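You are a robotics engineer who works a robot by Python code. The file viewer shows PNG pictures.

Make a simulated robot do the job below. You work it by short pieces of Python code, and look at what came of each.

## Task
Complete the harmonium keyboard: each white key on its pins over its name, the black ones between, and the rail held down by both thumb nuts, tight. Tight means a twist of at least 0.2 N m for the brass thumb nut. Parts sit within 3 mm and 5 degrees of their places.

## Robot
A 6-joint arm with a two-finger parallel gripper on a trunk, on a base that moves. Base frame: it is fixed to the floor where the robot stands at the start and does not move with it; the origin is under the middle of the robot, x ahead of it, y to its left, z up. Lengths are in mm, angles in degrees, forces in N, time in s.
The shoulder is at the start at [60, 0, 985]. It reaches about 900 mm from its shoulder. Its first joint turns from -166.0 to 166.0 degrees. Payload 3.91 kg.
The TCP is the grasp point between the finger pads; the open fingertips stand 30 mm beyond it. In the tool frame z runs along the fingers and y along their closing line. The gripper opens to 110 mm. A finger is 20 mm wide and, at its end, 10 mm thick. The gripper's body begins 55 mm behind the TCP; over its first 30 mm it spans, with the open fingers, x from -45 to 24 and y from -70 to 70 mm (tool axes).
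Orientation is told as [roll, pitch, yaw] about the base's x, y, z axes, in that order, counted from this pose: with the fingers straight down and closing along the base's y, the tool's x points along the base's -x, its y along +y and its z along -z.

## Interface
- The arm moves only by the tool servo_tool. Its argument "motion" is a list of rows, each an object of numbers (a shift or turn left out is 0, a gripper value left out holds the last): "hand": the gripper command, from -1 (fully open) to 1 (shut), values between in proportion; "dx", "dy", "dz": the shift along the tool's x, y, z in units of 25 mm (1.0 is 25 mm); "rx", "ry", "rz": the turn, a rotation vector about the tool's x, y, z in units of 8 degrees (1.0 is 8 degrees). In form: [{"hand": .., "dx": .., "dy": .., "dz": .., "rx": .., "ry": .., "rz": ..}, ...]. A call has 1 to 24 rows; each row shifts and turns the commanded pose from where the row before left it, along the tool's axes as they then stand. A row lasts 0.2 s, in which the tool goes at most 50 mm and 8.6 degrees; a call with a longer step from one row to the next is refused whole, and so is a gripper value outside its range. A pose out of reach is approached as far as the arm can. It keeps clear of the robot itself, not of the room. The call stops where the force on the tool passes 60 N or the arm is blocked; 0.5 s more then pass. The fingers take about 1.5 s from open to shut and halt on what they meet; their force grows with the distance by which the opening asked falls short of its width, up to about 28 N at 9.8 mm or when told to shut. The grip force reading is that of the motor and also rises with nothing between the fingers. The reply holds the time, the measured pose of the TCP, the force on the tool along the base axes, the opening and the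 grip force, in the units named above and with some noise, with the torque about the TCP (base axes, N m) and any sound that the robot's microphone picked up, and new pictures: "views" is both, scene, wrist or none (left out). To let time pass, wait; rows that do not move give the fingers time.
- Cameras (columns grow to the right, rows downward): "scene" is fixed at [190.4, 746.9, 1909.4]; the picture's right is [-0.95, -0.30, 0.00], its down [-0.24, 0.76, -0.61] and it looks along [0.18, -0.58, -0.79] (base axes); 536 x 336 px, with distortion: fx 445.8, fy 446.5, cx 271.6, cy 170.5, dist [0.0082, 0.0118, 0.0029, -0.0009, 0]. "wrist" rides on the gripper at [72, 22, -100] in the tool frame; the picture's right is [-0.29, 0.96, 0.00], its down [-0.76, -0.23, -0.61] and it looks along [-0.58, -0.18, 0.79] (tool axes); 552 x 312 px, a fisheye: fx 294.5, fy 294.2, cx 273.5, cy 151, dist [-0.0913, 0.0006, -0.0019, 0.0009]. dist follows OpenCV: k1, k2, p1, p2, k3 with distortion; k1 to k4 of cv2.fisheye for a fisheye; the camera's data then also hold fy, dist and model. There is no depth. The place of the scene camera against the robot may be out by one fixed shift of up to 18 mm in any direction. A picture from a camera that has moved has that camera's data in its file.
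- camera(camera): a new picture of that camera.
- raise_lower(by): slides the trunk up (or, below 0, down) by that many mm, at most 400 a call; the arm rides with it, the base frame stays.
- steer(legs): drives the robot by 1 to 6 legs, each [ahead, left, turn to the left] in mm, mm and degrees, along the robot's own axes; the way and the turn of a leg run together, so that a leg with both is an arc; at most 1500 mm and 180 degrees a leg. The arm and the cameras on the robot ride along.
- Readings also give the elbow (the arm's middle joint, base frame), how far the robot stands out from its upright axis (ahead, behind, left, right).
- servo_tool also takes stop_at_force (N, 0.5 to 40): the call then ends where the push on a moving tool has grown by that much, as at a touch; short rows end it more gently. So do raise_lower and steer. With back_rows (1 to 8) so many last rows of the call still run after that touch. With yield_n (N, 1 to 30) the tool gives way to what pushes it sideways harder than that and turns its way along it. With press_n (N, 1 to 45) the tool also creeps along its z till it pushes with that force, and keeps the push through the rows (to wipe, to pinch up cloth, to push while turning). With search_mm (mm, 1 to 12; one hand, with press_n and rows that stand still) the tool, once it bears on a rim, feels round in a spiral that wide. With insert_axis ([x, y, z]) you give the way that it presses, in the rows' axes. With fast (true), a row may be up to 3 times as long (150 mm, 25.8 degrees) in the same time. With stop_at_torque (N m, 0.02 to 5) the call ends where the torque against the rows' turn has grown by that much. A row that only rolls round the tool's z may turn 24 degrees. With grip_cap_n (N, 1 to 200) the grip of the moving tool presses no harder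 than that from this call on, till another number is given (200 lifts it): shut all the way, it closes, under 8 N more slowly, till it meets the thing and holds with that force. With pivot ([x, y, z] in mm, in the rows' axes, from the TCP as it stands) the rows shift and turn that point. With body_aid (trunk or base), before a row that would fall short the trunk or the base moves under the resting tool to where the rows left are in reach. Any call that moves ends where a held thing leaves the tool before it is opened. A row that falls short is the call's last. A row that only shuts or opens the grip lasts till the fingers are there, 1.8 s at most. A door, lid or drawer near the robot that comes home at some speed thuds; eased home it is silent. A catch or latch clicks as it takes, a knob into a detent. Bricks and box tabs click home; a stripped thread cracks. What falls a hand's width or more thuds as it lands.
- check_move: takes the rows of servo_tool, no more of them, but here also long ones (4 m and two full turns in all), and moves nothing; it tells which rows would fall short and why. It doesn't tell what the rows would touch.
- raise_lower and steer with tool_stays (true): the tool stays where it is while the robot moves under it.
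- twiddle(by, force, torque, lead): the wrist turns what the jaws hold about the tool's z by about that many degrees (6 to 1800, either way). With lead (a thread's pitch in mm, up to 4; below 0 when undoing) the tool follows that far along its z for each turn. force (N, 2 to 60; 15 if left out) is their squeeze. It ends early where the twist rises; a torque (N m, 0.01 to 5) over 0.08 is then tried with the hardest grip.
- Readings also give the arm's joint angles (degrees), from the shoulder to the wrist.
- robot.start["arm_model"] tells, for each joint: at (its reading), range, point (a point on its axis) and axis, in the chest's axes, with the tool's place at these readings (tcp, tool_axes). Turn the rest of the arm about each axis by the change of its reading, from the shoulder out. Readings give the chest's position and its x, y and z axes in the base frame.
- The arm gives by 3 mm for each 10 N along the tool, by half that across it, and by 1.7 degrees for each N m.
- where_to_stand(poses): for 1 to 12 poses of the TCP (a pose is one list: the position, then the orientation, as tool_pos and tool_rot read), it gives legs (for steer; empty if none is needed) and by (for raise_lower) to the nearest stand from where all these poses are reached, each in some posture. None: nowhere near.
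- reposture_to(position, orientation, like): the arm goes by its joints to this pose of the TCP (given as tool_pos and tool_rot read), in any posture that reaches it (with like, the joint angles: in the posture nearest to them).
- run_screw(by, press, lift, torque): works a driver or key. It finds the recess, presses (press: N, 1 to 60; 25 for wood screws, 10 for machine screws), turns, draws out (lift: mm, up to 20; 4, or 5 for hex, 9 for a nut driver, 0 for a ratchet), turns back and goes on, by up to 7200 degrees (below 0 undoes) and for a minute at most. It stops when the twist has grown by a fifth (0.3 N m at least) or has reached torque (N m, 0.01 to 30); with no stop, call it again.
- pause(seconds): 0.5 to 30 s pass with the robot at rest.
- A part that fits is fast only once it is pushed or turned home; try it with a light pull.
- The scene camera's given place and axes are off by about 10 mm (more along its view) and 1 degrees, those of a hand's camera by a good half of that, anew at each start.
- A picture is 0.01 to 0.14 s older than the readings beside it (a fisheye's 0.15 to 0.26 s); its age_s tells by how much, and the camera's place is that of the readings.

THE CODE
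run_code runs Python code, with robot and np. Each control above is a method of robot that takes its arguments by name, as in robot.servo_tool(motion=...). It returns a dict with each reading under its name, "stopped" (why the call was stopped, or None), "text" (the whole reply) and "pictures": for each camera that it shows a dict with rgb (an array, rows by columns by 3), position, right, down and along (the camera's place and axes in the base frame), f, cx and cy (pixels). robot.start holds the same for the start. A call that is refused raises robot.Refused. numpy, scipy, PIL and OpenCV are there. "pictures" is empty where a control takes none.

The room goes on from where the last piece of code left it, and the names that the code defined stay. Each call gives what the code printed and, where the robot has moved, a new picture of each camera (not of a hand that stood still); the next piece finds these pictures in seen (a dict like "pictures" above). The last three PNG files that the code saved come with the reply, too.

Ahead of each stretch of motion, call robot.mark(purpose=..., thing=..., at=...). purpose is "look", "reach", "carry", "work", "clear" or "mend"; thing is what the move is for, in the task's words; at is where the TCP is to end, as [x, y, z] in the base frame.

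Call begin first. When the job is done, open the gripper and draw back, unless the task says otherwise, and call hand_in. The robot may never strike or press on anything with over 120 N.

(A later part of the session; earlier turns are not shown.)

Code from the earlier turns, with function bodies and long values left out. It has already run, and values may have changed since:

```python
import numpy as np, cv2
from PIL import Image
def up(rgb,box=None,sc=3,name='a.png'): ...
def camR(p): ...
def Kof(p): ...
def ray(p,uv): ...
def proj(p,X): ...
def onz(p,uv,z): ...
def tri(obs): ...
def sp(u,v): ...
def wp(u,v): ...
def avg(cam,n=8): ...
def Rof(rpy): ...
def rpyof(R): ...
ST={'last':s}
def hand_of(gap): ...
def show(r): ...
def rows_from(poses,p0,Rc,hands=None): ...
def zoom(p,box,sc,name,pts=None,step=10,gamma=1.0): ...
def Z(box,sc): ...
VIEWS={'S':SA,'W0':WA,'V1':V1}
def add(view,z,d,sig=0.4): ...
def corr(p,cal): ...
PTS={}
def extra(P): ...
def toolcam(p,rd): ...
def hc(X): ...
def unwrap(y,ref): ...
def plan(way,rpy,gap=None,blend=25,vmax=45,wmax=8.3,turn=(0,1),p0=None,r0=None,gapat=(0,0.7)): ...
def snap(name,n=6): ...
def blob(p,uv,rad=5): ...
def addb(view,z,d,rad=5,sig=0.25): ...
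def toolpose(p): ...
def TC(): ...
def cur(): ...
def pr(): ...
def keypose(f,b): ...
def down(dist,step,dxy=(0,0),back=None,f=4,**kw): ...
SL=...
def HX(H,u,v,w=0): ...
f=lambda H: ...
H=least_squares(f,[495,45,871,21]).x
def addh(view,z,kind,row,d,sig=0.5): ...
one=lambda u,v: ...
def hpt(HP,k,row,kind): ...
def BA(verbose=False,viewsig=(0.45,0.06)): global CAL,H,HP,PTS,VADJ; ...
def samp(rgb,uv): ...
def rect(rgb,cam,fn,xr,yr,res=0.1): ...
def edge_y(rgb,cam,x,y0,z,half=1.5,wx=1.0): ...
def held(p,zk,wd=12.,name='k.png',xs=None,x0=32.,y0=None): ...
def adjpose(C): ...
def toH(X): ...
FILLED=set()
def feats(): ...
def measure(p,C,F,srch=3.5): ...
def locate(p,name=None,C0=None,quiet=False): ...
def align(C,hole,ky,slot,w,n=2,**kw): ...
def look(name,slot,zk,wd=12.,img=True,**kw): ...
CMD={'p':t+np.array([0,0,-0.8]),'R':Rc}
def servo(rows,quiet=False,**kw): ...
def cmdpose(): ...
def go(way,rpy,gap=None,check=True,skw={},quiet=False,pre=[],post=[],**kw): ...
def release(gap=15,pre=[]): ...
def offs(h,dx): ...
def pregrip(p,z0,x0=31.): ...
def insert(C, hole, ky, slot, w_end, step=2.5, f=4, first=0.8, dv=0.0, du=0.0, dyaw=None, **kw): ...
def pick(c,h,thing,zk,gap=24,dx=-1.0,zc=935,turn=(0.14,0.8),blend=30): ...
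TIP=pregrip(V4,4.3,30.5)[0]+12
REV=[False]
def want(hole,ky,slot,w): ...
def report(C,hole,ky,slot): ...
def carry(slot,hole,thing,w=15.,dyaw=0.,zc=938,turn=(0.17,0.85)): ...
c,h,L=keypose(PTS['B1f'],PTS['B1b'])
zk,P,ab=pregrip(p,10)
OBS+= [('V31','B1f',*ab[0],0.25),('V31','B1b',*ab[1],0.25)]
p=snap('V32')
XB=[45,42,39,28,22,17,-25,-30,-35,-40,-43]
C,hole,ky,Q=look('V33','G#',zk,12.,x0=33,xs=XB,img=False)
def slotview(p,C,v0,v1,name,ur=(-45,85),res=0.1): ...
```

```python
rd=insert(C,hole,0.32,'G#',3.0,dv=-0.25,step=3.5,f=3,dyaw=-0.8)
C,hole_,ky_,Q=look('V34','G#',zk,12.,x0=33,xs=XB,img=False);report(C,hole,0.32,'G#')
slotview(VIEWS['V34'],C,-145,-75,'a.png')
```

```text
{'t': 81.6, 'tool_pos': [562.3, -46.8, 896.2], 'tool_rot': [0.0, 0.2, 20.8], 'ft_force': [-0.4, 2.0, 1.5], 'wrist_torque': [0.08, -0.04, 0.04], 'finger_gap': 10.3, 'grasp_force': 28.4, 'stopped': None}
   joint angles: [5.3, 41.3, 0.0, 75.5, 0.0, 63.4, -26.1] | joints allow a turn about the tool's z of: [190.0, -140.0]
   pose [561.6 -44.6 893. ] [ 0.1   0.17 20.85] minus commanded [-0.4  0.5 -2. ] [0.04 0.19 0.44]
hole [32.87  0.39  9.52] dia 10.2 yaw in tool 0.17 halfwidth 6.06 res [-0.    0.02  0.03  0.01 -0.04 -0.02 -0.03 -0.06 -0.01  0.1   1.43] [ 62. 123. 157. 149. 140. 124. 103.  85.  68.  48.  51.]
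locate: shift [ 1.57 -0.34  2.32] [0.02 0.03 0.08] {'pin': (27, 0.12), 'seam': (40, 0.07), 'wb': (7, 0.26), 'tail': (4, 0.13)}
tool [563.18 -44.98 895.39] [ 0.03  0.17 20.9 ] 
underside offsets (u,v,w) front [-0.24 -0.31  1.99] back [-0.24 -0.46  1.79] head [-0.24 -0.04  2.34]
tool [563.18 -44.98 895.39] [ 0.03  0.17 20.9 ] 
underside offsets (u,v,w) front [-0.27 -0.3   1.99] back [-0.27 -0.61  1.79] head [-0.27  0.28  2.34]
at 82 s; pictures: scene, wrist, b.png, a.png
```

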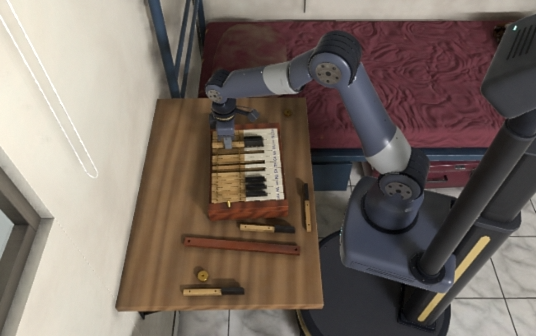

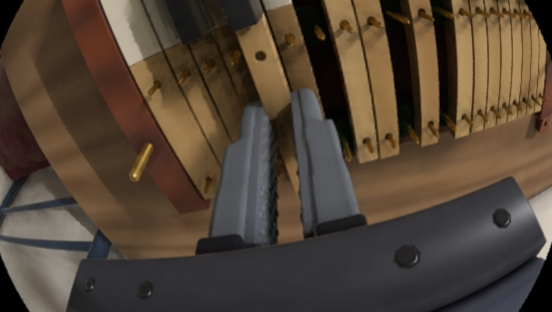

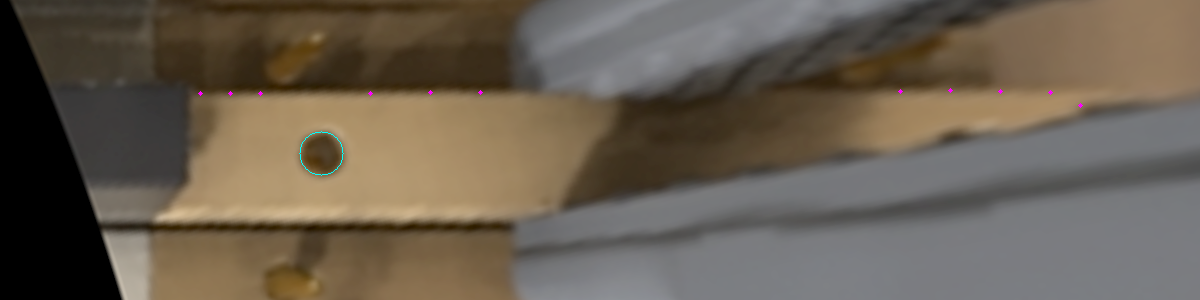

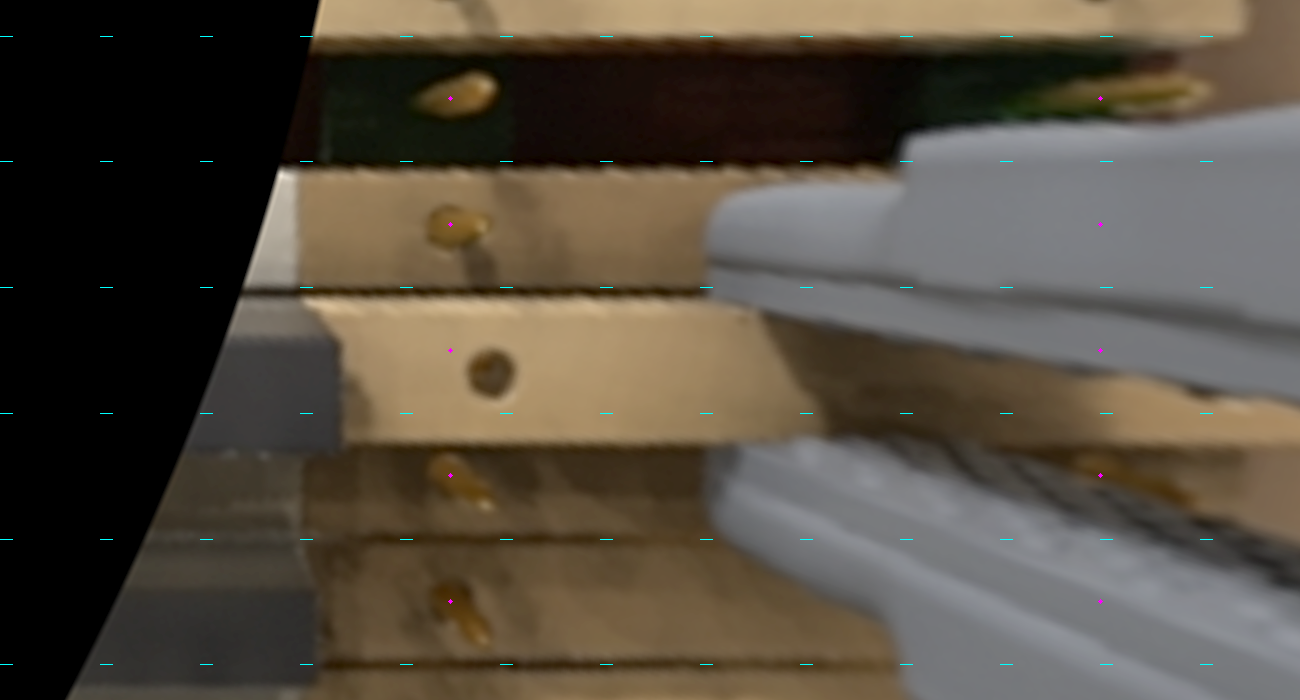

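```python
rd=insert(C,hole,0.2,'G#',-(12-(TIP-zk))+1.0,dv=0.05,step=2,f=3.5,first=0.3)
C,hole_,ky_,Q=look('V35','G#',zk,12.,x0=33,xs=XB,img=False);report(C,hole,0.2,'G#')
slotview(VIEWS['V35'],C,-145,-75,'a.png')
```

```text
{'t': 83.0, 'tool_pos': [561.6, -47.3, 888.5], 'tool_rot': [-0.2, 0.2, 20.7], 'ft_force': [-0.5, 0.1, 0.2], 'wrist_torque': [0.01, 0.0, 0.05], 'finger_gap': 10.3, 'grasp_force': 27.9, 'stopped': None}
   joint angles: [5.1, 41.9, 0.0, 75.7, -0.2, 62.5, -25.8] | joints allow a turn about the tool's z of: [190.0, -140.0]
   pose [564.4 -45.4 887.2] [-0.06  0.23 20.71] minus commanded [ 2.4 -0.8 -1.5] [-0.14  0.19  0.31]
hole [3.273e+01 2.000e-02 9.520e+00] dia 10.6 yaw in tool 0.17 halfwidth 5.73 res [-0.   -0.01  0.03  0.04 -0.02 -0.03 -0.03 -0.1   0.01  0.11  1.25] [ 60. 119. 154. 139. 143. 128. 112. 105.  78.  50.  50.]
locate: shift [-0.77  0.62  1.44] [ 0.02 -0.02  0.11] {'pin': (25, 0.15), 'seam': (33, 0.07), 'wb': (7, 0.37), 'tail': (4, 0.21)}
tool [563.65 -44.72 888.69] [-0.12  0.22 20.81] 
underside offsets (u,v,w) front [ 0.4  -0.61 -4.68] back [ 0.4  -0.86 -4.93] head [ 0.4  -0.15 -4.21]
tool [563.65 -44.72 888.69] [-0.12  0.22 20.81] 
underside offsets (u,v,w) front [ 0.24 -0.23 -4.68] back [ 0.23 -0.51 -4.93] head [ 0.24  0.29 -4.21]
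at 83 s; pictures: scene, wrist, b.png, a.png
```

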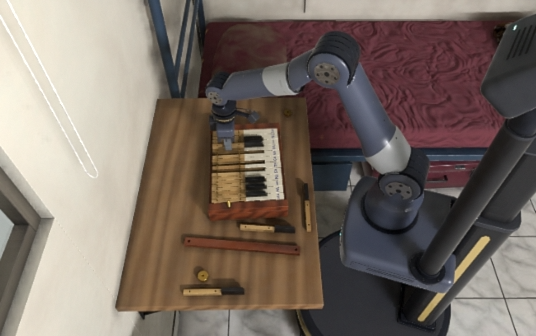

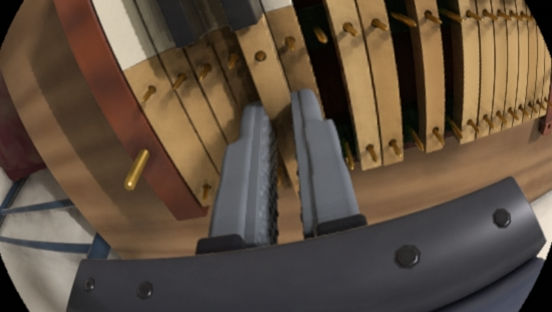

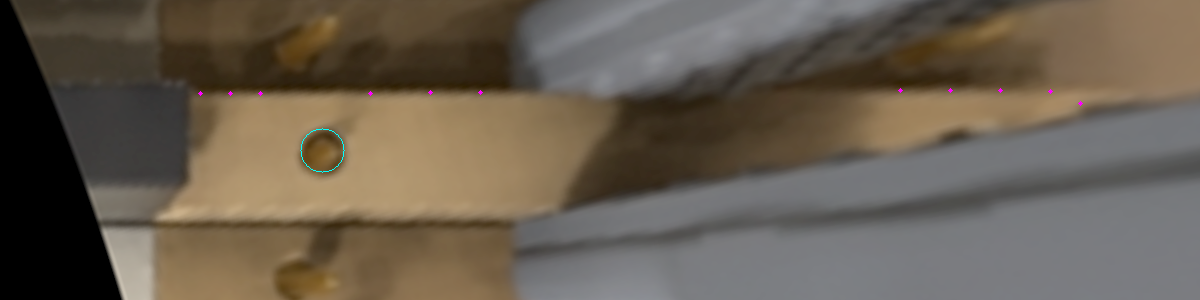

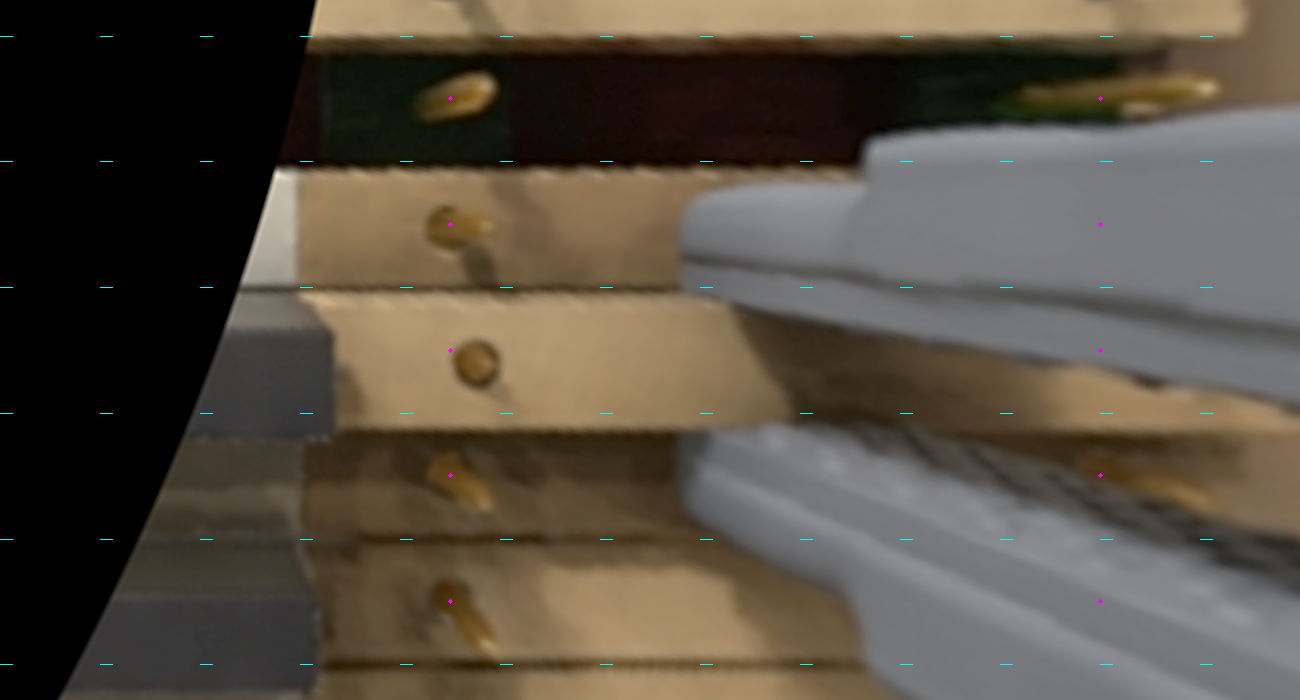

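```python
robot.mark(purpose='clear',thing='black key',at=(CMD['p']+[0,0,45]).tolist())
rd=release(15.5);FILLED.add('G#')
p=snap('V36');C,M,rs=locate(p);VADJ['V36']=C
slotview(p,C,-145,-75,'b.png')
hz=proj(C,HX(H,0,SL['G#'],0))[0];print(hz)
```

```text
{'t': 83.6, 'tool_pos': [561.6, -47.3, 888.8], 'tool_rot': [-0.2, 0.3, 20.7], 'ft_force': [-0.3, -1.5, -0.6], 'wrist_torque': [0.01, -0.03, 0.01], 'finger_gap': 15.4, 'grasp_force': 0.1, 'stopped': None}
   mean force: [-0.25, 0.08, -0.05] | joint angles: [5.1, 41.8, 0.0, 75.7, -0.2, 62.6, -25.8] | joints allow a turn about the tool's z of: [190.0, -140.0]
   pose [564.4 -45.4 887.6] [-0.06  0.29 20.72] minus commanded [ 2.4 -0.8 -1.1] [-0.16  0.25  0.31]
locate: shift [-0.75  0.57  0.66] [ 0.01 -0.03  0.11] {'pin': (25, 0.12), 'seam': (33, 0.07), 'wb': (7, 0.23), 'tail': (4, 0.22)}
[261.26932598  49.6117685 ]
at 84 s; pictures: scene, wrist, b.png
```

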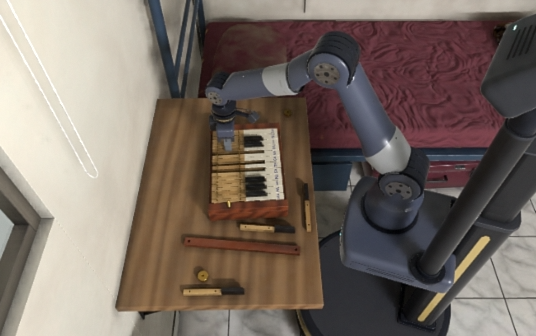

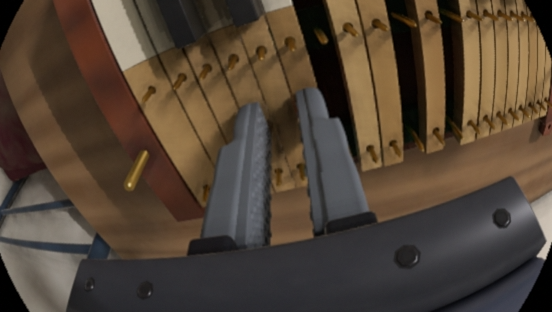

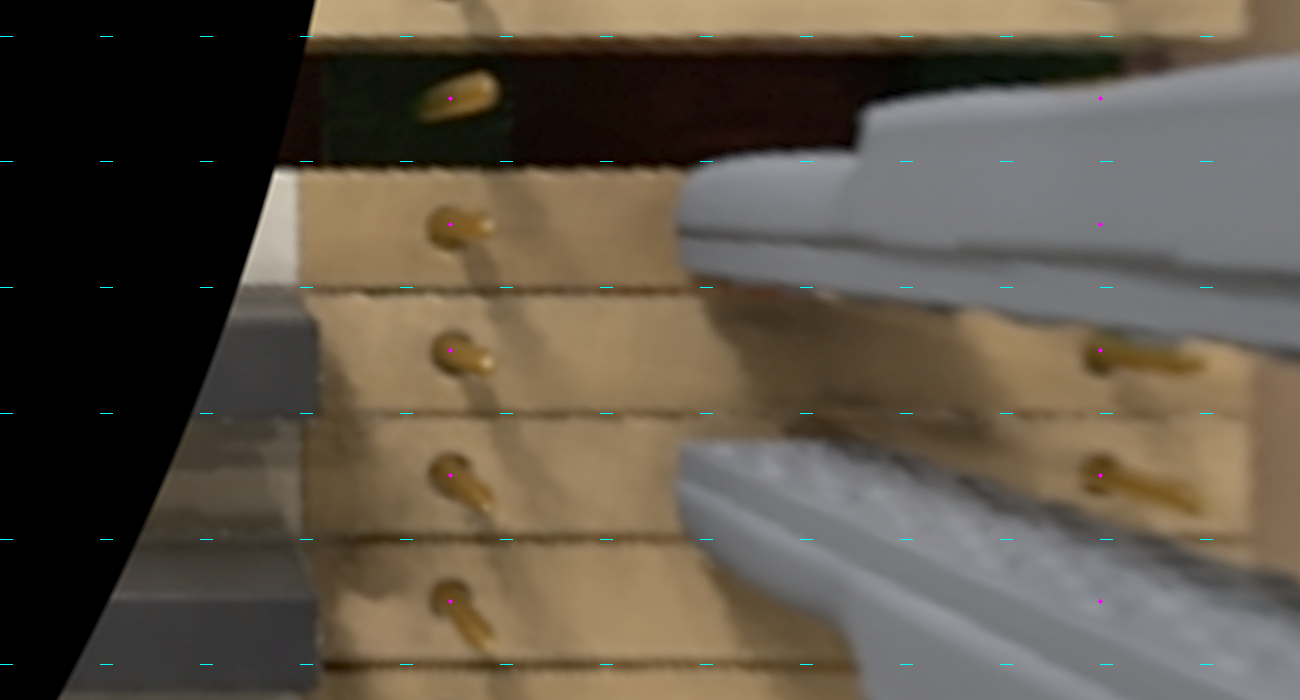

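```python
c,h,L=keypose(PTS['B2f'],PTS['B2b']);print(c,h,L,toH(c))
rd=pick(c,h,'black key',10.4,gap=22,dx=-0.5)
p=snap('V37');zk,P,ab=pregrip(p,10);up(p['rgb'],None,2,'a.png');print(TIP-zk)
```

```text
[277.35362884  87.21046538 825.57259164] 107.60825563126932 65.01050237526346 [[-187.34952377  114.6017792   -46.40983368]]
{'t': 87.7, 'tool_pos': [276.3, 83.8, 835.4], 'tool_rot': [-0.2, -0.2, 108.0], 'ft_force': [-0.5, 0.1, 0.8], 'wrist_torque': [0.02, -0.03, -0.02], 'finger_gap': 21.6, 'grasp_force': 0.1, 'stopped': None}
   joint angles: [-21.1, 16.9, 0.0, 130.9, 0.4, 32.0, -87.2] | joints allow a turn about the tool's z of: [260.0, -80.0]
   pose [277.   85.  836.5] [ -0.13  -0.11 107.91] minus commanded [-0.5 -1.7  0.5] [ 0.15 -0.09  0.31]
pregrip [[31.7, -1.49, 10.28], [-33.3, -1.58, 10.28]] dia 10.2 6.7
5.793869108357356
at 88 s; pictures: scene, wrist, a.png
```

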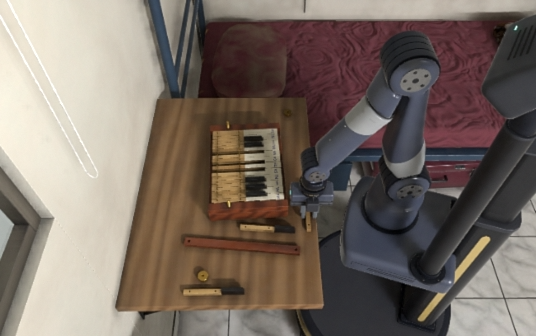

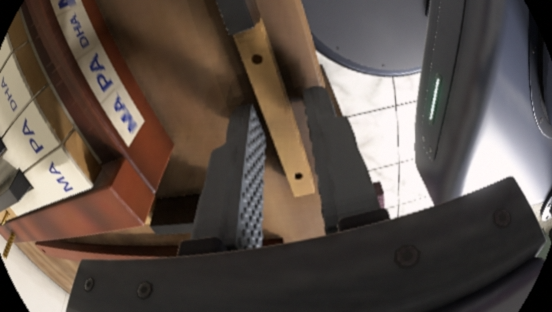

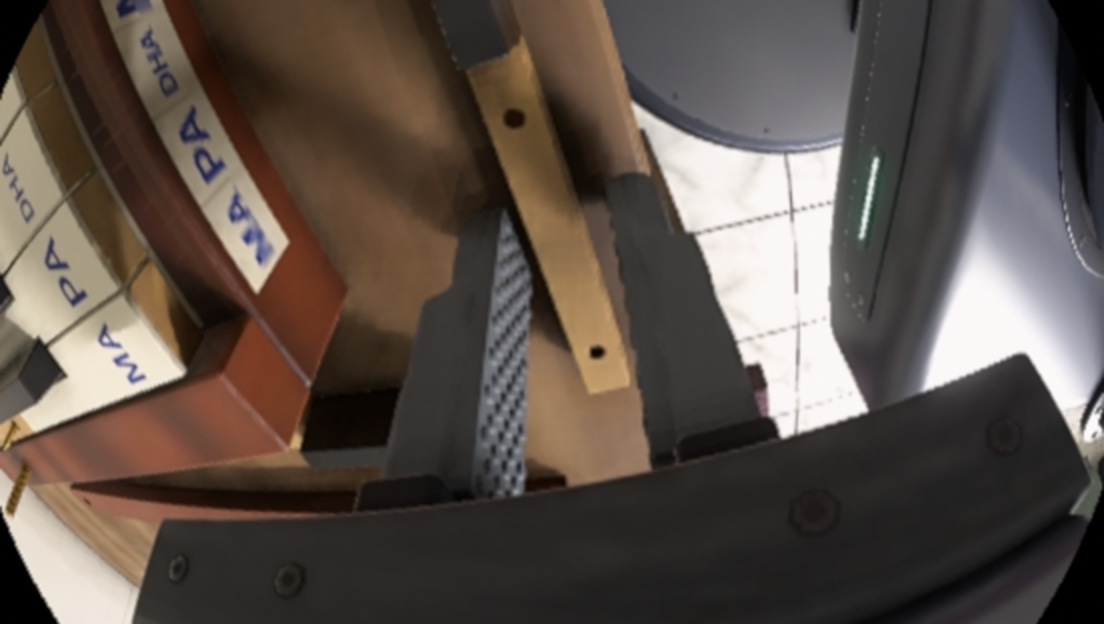

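```python
OBS+= [('V37','B2f',*ab[0],0.25),('V37','B2b',*ab[1],0.25)]
rd=servo([dict(hand=1.0,dy=-1.5/25)]);ST['gap']=0
p=snap('V38');hole,ky=held(p,zk,12.,name='c.png',x0=32,xs=XB)
```

```text
{'t': 89.0, 'tool_pos': [278.8, 83.9, 835.9], 'tool_rot': [-0.1, -0.1, 108.0], 'ft_force': [-0.4, 0.6, 0.7], 'wrist_torque': [0.0, 0.02, -0.01], 'finger_gap': 10.6, 'grasp_force': 28.1, 'stopped': None}
   joint angles: [-20.9, 17.4, 0.0, 130.4, 0.3, 32.1, -87.4] | joints allow a turn about the tool's z of: [260.0, -80.0]
   pose [280.   85.9 835.5] [-1.500e-01 -7.000e-02  1.079e+02] minus commanded [ 1.1 -1.3 -0.4] [ 0.11 -0.12  0.29]
hole [ 3.138e+01 -1.000e-02  1.028e+01] dia 10.2 yaw in tool -0.05 halfwidth 5.7 res [ 0.13  0.05  0.03 -0.02 -0.12 -0.12 -0.06 -0.08  0.13  0.05  0.02] [ 58. 148. 157. 103. 103.  81. 158. 141.  87.  53.  44.]
at 89 s; pictures: scene, wrist, c.png
```

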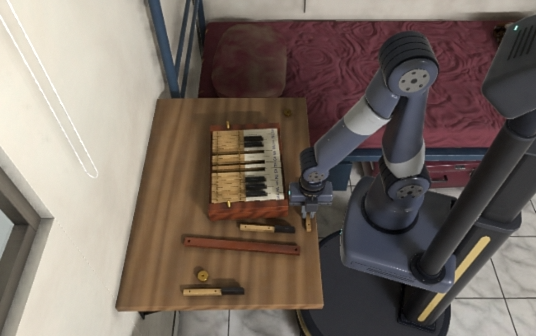

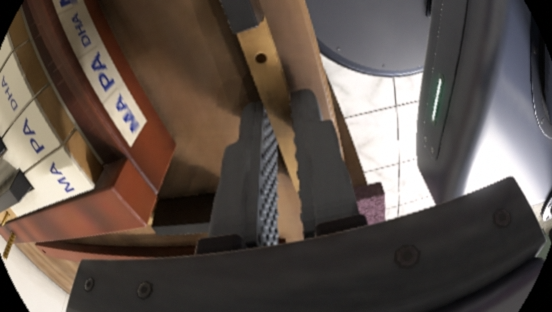

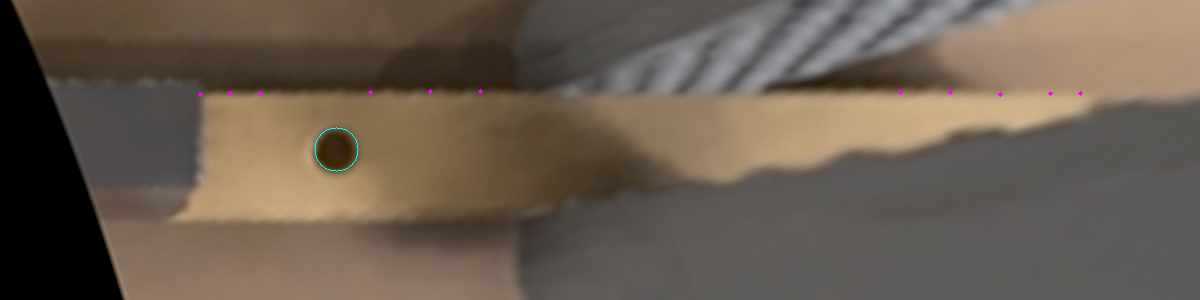

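```python
rd=carry('F#',hole+[0.3,0.4,0],'black key',dyaw=-0.25)
C,hole,ky,Q=look('V39','F#',zk,12.,x0=32,xs=XB,img=False)
slotview(VIEWS['V39'],C,-120,-50,'a.png')
```

```text
{'t': 93.2, 'tool_pos': [555.3, -25.3, 909.9], 'tool_rot': [0.0, 0.2, 20.8], 'ft_force': [-0.2, 0.0, -0.5], 'wrist_torque': [0.01, -0.03, 0.02], 'finger_gap': 10.6, 'grasp_force': 27.8, 'stopped': None}
   joint angles: [2.9, 38.8, 0.0, 77.0, 0.0, 64.4, -23.7] | joints allow a turn about the tool's z of: [190.0, -140.0]
   pose [553.4 -23.4 908. ] [ 0.23  0.19 20.76] minus commanded [ 0.1 -1.7 -1.3] [0.15 0.26 0.15]
hole [31.81  0.46 10.28] dia 10.1 yaw in tool 0.09 halfwidth 5.94 res [-1.08 -0.56 -0.05  0.05 -0.18  0.22  0.02 -0.12 -0.    0.06  1.4 ] [60. 37. 89. 48. 48. 25. 37. 58. 45. 28. 46.]
locate: shift [2.28 0.21 0.13] [0.04 0.   0.13] {'pin': (26, 0.1), 'seam': (47, 0.05), 'wb': (8, 0.33), 'tail': (5, 0.21)}
tool [555.71 -23.2  908.15] [ 0.14  0.18 20.86] 
underside offsets (u,v,w) front [ 1.59 -2.31 13.98] back [ 1.59 -2.4  13.78] head [ 1.59 -2.13 14.35]
at 93 s; pictures: scene, wrist, b.png, a.png
```

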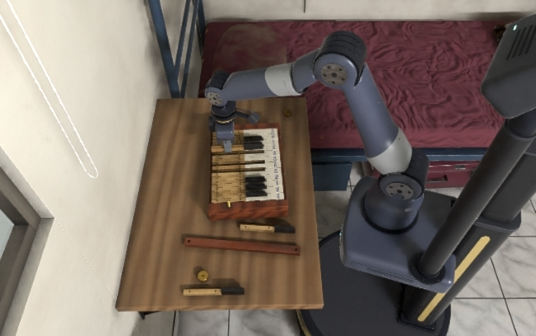

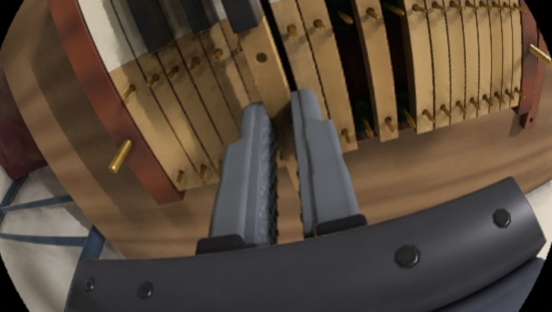

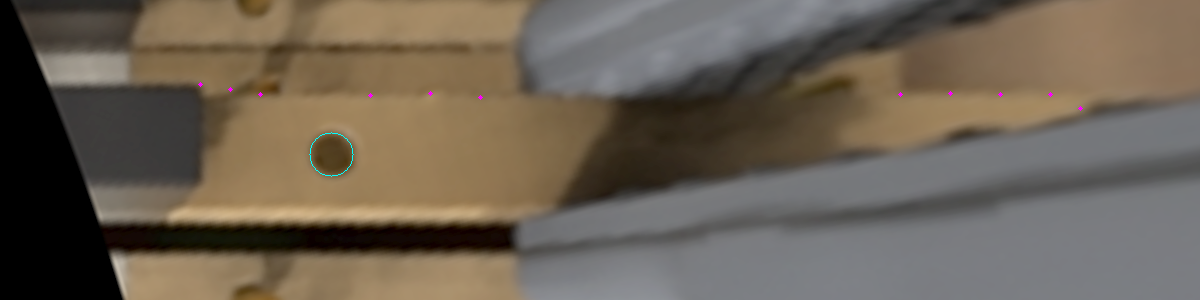

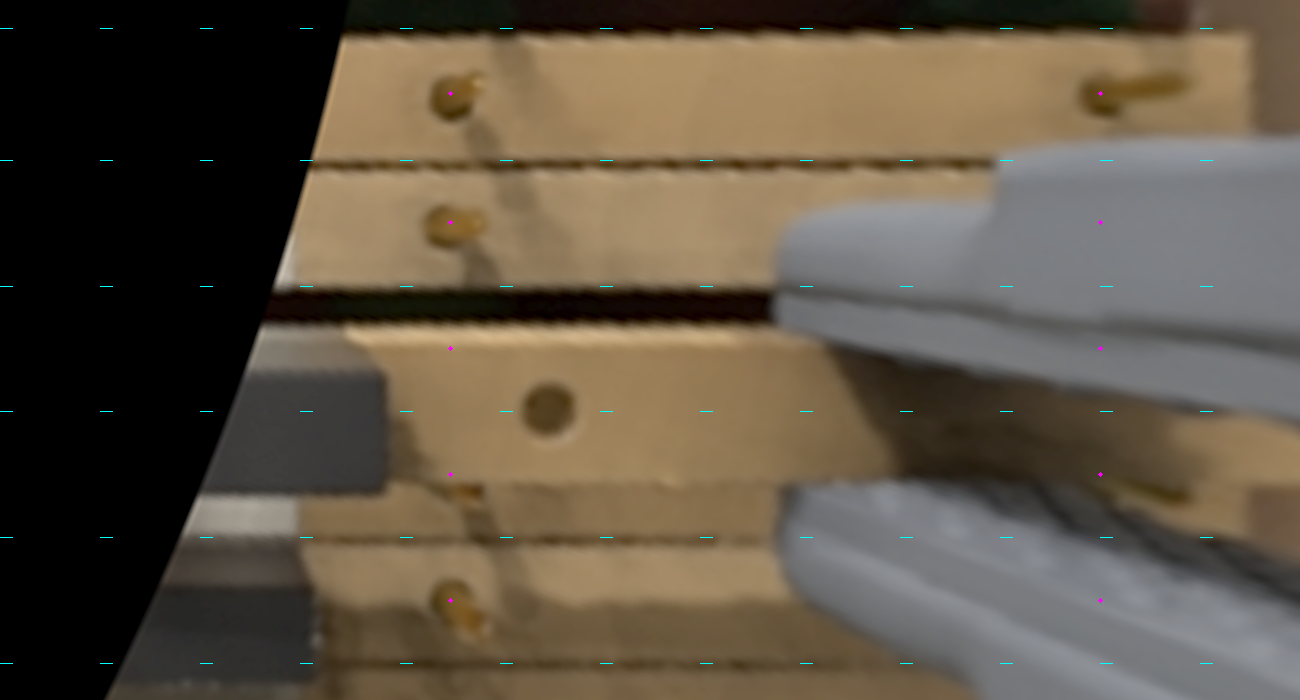

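```python
rd=insert(C,hole,0.1,'F#',3.0,dv=-0.25,step=3,f=3,first=0.2)
C,hole_,ky_,Q=look('V40','F#',zk,12.,x0=32,xs=XB,img=False);report(C,hole,0.1,'F#')
slotview(VIEWS['V40'],C,-120,-50,'a.png')
```

```text
{'t': 94.6, 'tool_pos': [552.0, -22.2, 899.3], 'tool_rot': [0.0, 0.2, 20.8], 'ft_force': [0.8, 0.2, 0.4], 'wrist_torque': [0.02, -0.04, 0.04], 'finger_gap': 10.6, 'grasp_force': 27.6, 'stopped': None}
   joint angles: [2.6, 39.4, 0.0, 78.1, 0.0, 62.7, -23.4] | joints allow a turn about the tool's z of: [190.0, -150.0]
   pose [552.5 -21.1 898. ] [ 0.18  0.26 20.78] minus commanded [ 1.5 -0.8 -0.4] [0.08 0.3  0.17]
hole [31.79  0.45 10.28] dia 10.1 yaw in tool 0.08 halfwidth 6.08 res [-1.4   0.08 -0.01 -0.02 -0.02 -0.04 -0.02 -0.04  0.04  0.05  1.52] [ 21.  69. 144. 149. 145. 123. 102.  91.  68.  49.  49.]
locate: shift [0.17 0.17 0.56] [0.04 0.01 0.16] {'pin': (26, 0.17), 'seam': (48, 0.06), 'wb': (7, 0.29), 'tail': (5, 0.31)}
tool [552.73 -20.95 898.61] [ 0.07  0.24 20.9 ] 
underside offsets (u,v,w) front [-0.41  0.8   4.49] back [-0.41  0.77  4.21] head [-0.41  0.86  5.  ]
tool [552.73 -20.95 898.61] [ 0.07  0.24 20.9 ] 
underside offsets (u,v,w) front [-0.42  0.81  4.49] back [-0.42  0.75  4.21] head [-0.42  0.92  5.  ]
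at 95 s; pictures: scene, wrist, b.png, a.png
```

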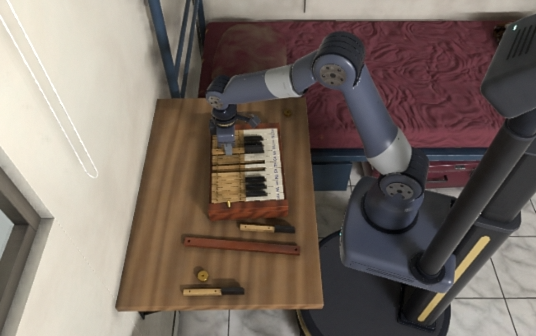

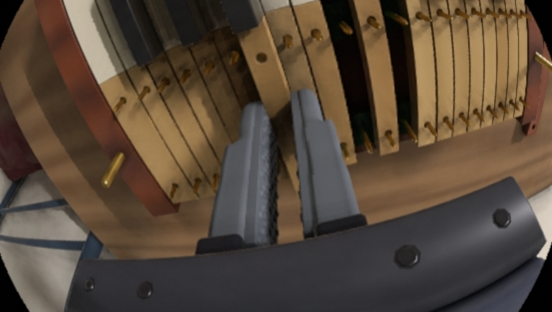

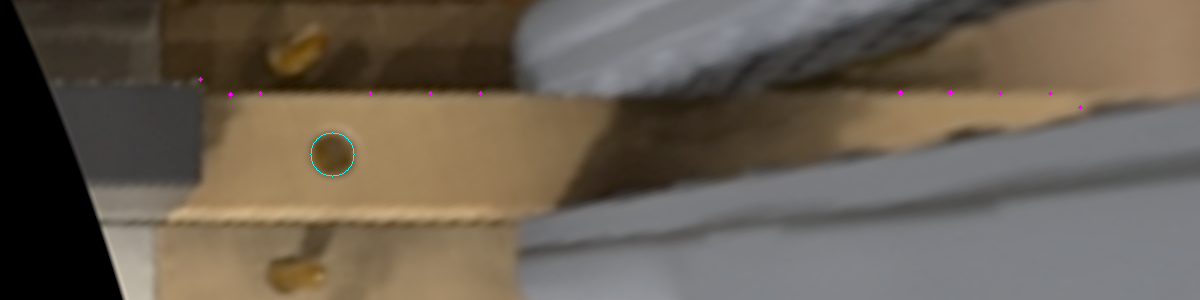

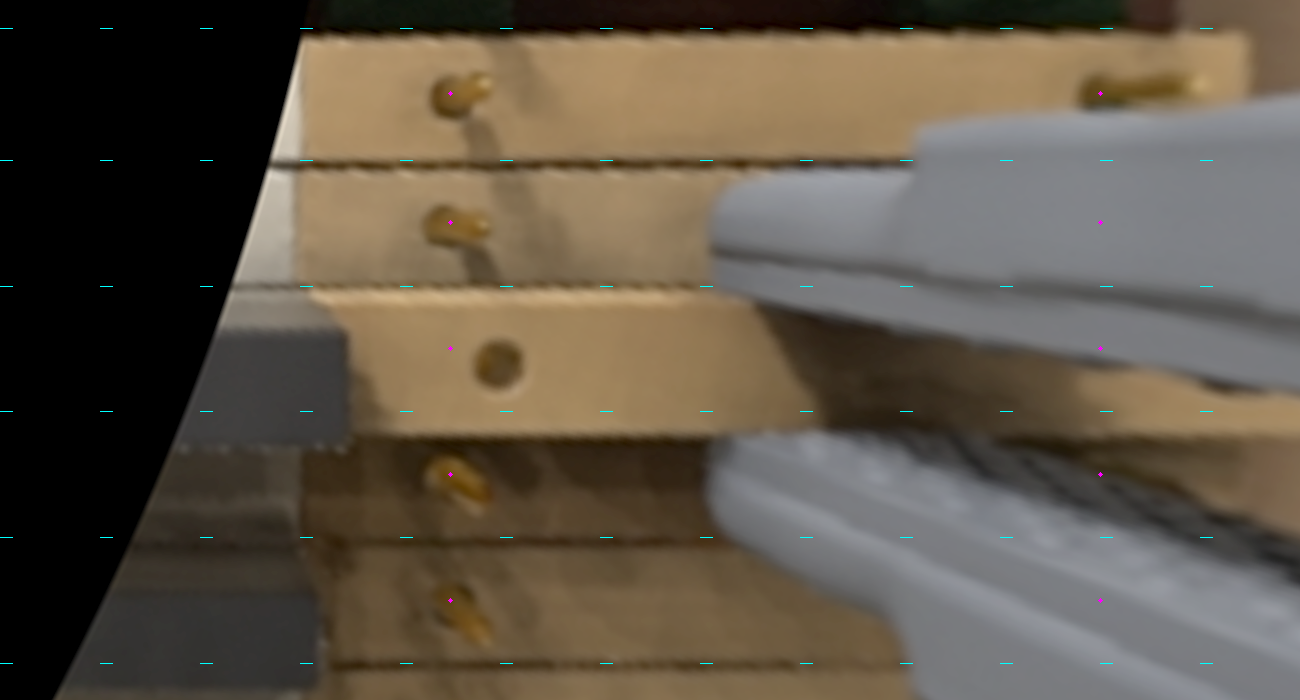

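```python
rd=insert(C,hole,0.1,'F#',-(12-(TIP-zk))+1.2,dv=-0.25,step=2,f=3.5,first=0.3)
C,hole_,ky_,Q=look('V41','F#',zk,12.,x0=32,xs=XB,img=False);report(C,hole,0.1,'F#')
slotview(VIEWS['V41'],C,-120,-50,'a.png')
```

```text
{'t': 96.1, 'tool_pos': [552.4, -21.4, 888.6], 'tool_rot': [0.1, 0.1, 20.9], 'ft_force': [-0.6, 2.1, 0.9], 'wrist_torque': [0.04, -0.03, 0.03], 'finger_gap': 10.6, 'grasp_force': 28.1, 'stopped': None}
   joint angles: [2.8, 40.2, 0.0, 78.4, 0.2, 61.5, -23.8] | joints allow a turn about the tool's z of: [190.0, -140.0]
   pose [553.1 -22.8 888. ] [ 0.16  0.08 20.91] minus commanded [ 1.3 -1.7 -1. ] [0.12 0.14 0.3 ]
hole [31.72  0.25 10.28] dia 10.0 yaw in tool 0.12 halfwidth 5.88 res [ 0.04  0.03  0.02 -0.05 -0.02 -0.02 -0.03 -0.07 -0.03  0.09  0.03] [ 24.  76. 135. 128. 142. 124. 109. 116.  87.  50.  49.]
locate: shift [-0.02  0.98  2.01] [0.02 0.03 0.01] {'pin': (26, 0.14), 'seam': (48, 0.08), 'wb': (7, 0.22), 'tail': (5, 0.23)}
tool [553.08 -21.93 890.06] [ 0.13  0.08 20.9 ] 
underside offsets (u,v,w) front [-0.3  -0.42 -4.16] back [-0.3  -0.51 -4.25] head [-0.3  -0.26 -4.  ]
tool [553.08 -21.93 890.06] [ 0.13  0.08 20.9 ] 
underside offsets (u,v,w) front [-0.38 -0.21 -4.16] back [-0.38 -0.28 -4.25] head [-0.38 -0.1  -4.  ]
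at 96 s; pictures: scene, wrist, b.png, a.png
```

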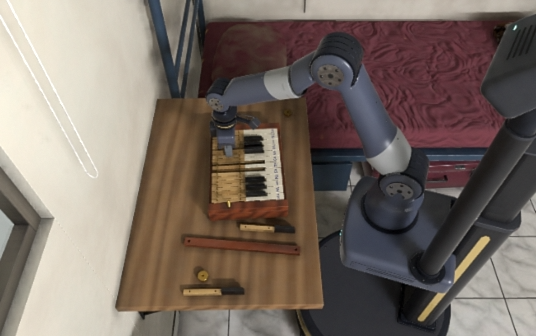

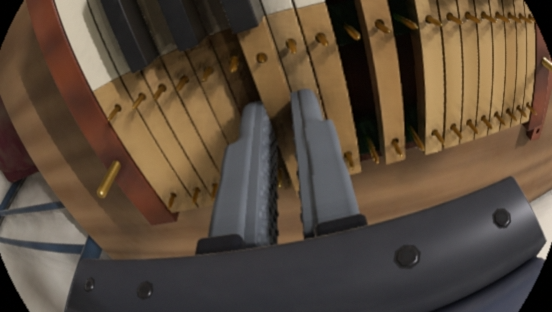

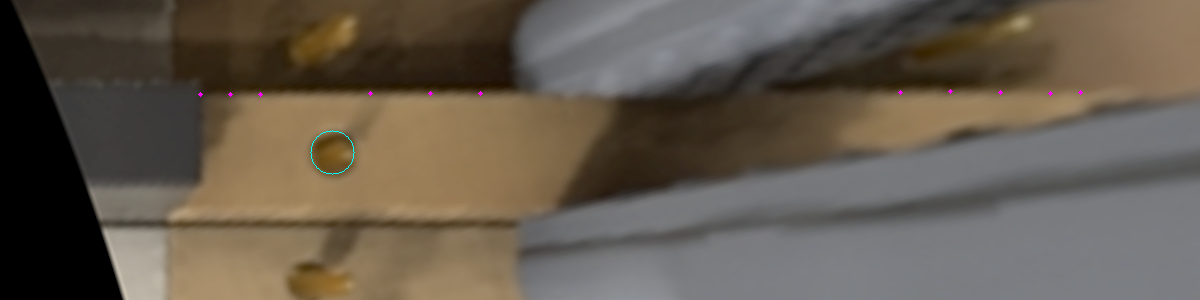

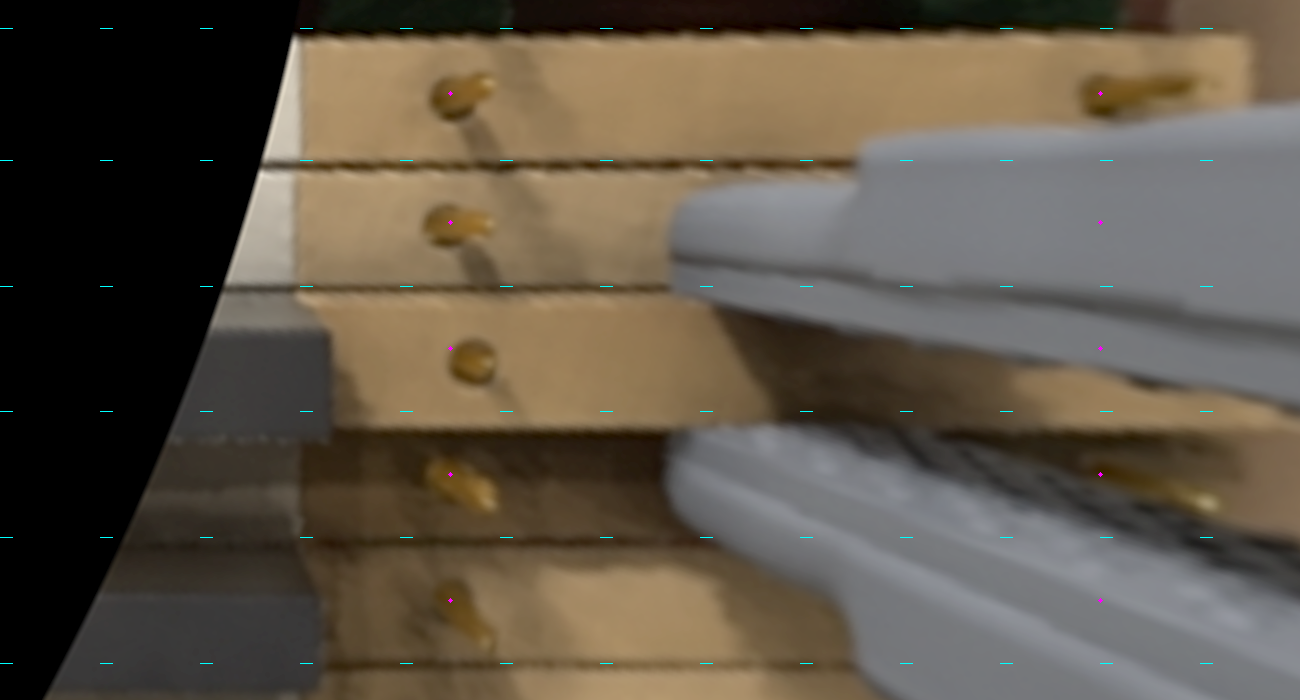

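```python
robot.mark(purpose='clear',thing='black key',at=(CMD['p']+[0,0,45]).tolist())
rd=release(15.5);FILLED.add('F#')
p=snap('V42');C,M,rs=locate(p);VADJ['V42']=C
slotview(p,C,-120,-10,'b.png',ur=(-25,85))
def onS(k,z=825.55): o=[o for o in OBS if o[1]==k and o[0]=='S'][0];return onz(VADJ['S'],o[2:4],z)[0]
print({k:(onS(k)-PTS[k]).round(1) for k in('B2f','B2b','PAf','MAf','RL2')})
c,h,L=keypose(onS('B3f'),onS('B3b'));print(c,h,L,toH(c))
T=TC()
for uv in[(484,183),(455,196)]:
    d=ray(T,uv)[0];print(T['position']+d*(56-T['position'][1])/d[1])
print(toH(onz(VADJ['V23'],[(467,132),(470,60)],872)))
```

```text
{'t': 96.7, 'tool_pos': [551.3, -22.3, 888.8], 'tool_rot': [0.1, 0.2, 20.9], 'ft_force': [-0.4, -0.2, 0.1], 'wrist_torque': [0.03, 0.0, 0.01], 'finger_gap': 15.5, 'grasp_force': 0.0, 'stopped': None}
   mean force: [-0.14, 0.69, -0.01] | joint angles: [2.8, 40.3, 0.0, 78.5, 0.2, 61.4, -23.7] | joints allow a turn about the tool's z of: [190.0, -140.0]
   pose [552.5 -23.1 888.9] [ 0.24  0.2  20.81] minus commanded [ 0.8 -2.  -0.2] [0.16 0.27 0.2 ]
locate: shift [ 0.38  0.76 -0.74] [ 0.01 -0.05  0.15] {'pin': (26, 0.15), 'seam': (47, 0.05), 'wb': (7, 0.37), 'tail': (4, 0.37)}
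{'B2f': array([ 0.3, -0.1, -0.1]), 'B2b': array([ 0.1, -0. ,  0. ]), 'PAf': array([-0.1, -0. , -0. ]), 'MAf': array([-0.7, -0.4,  0. ]), 'RL2': array([-0.3,  0.4,  0.1])}
[402.13281    168.83634477 825.55      ] 13.395547726930747 64.73549973488176 [[-41.68570535 146.45582514 -46.43242532]]
[ 11.13173491  56.         -60.01121043]
[ -8.65284401  56.         -46.38628887]
[[8.85431016e+01 1.12473036e+02 1.75746779e-02]
 [3.35744473e+01 1.11676121e+02 1.75746779e-02]]
at 97 s; pictures: scene, wrist, b.png
```

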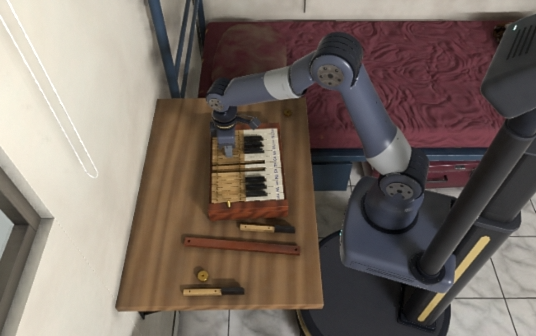

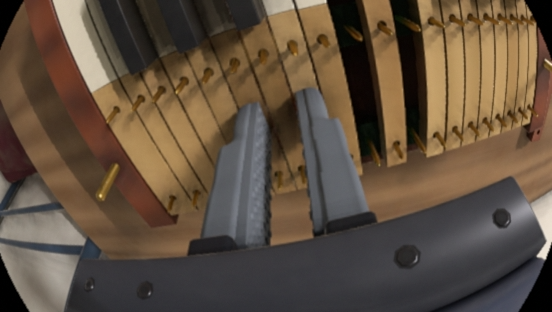

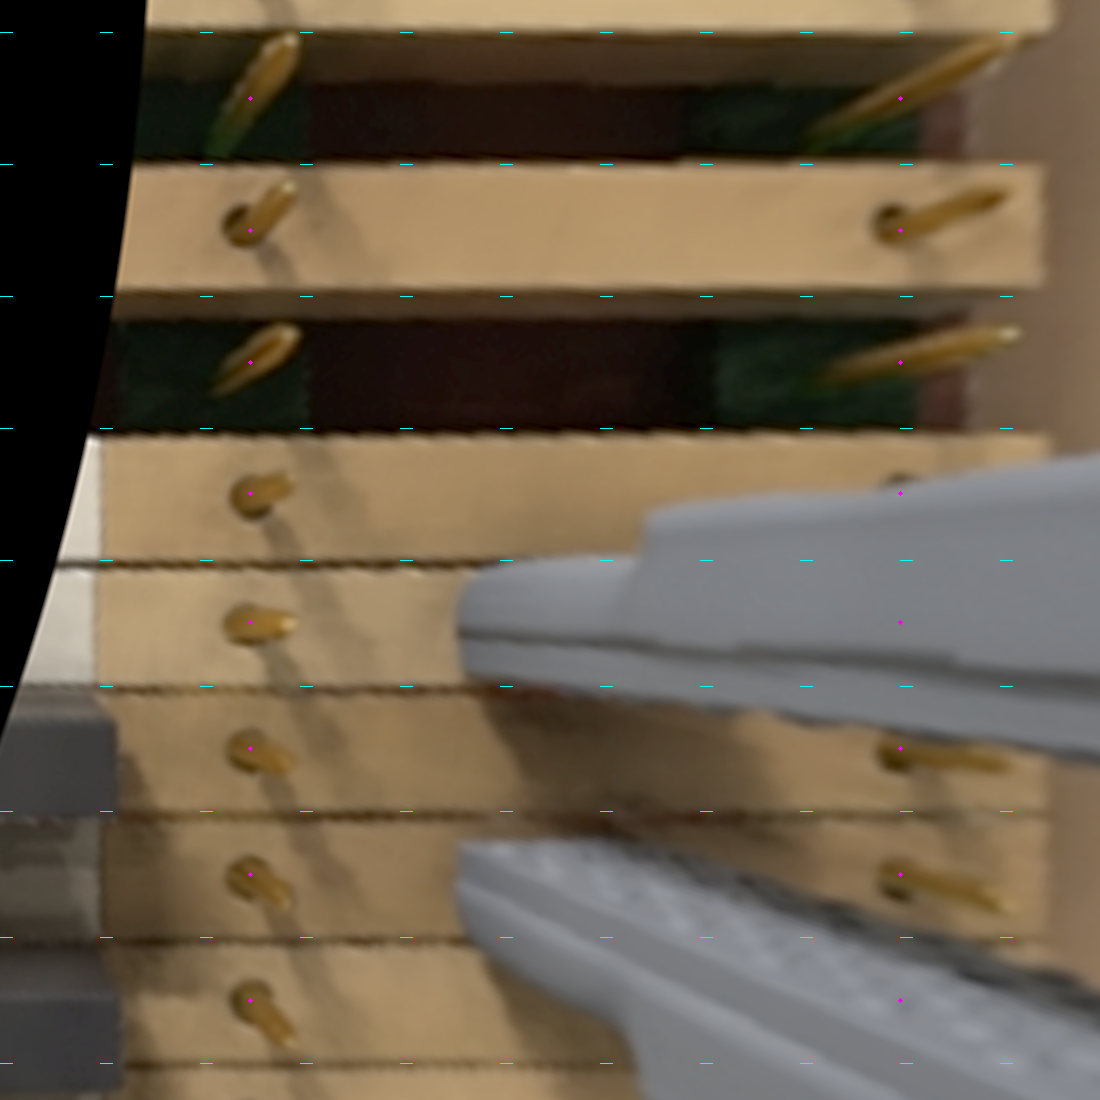

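```python
rd=pick(c,h,'black key',10.4,gap=20,dx=-0.5)
p=snap('V43');zk,P,ab=pregrip(p,10);up(p['rgb'],None,2,'a.png');print(TIP-zk)
```

```text
{'t': 99.4, 'tool_pos': [400.4, 167.4, 836.5], 'tool_rot': [-0.1, -0.1, 13.5], 'ft_force': [0.5, -1.3, 0.5], 'wrist_torque': [-0.01, -0.03, 0.03], 'finger_gap': 20.5, 'grasp_force': 0.1, 'stopped': None}
   joint angles: [-26.1, 32.7, 0.0, 104.4, -0.1, 42.7, 12.7] | joints allow a turn about the tool's z of: [160.0, -180.0]
   pose [401.9 168.  835.6] [-0.03 -0.12 13.4 ] minus commanded [ 0.2 -0.7 -0.4] [ 0.   -0.12  0.01]
pregrip [[32.5, 1.39, 10.43], [-32.5, 1.17, 10.43]] dia 10.1 5.7
5.645522332065092
at 99 s; pictures: scene, wrist, a.png
```

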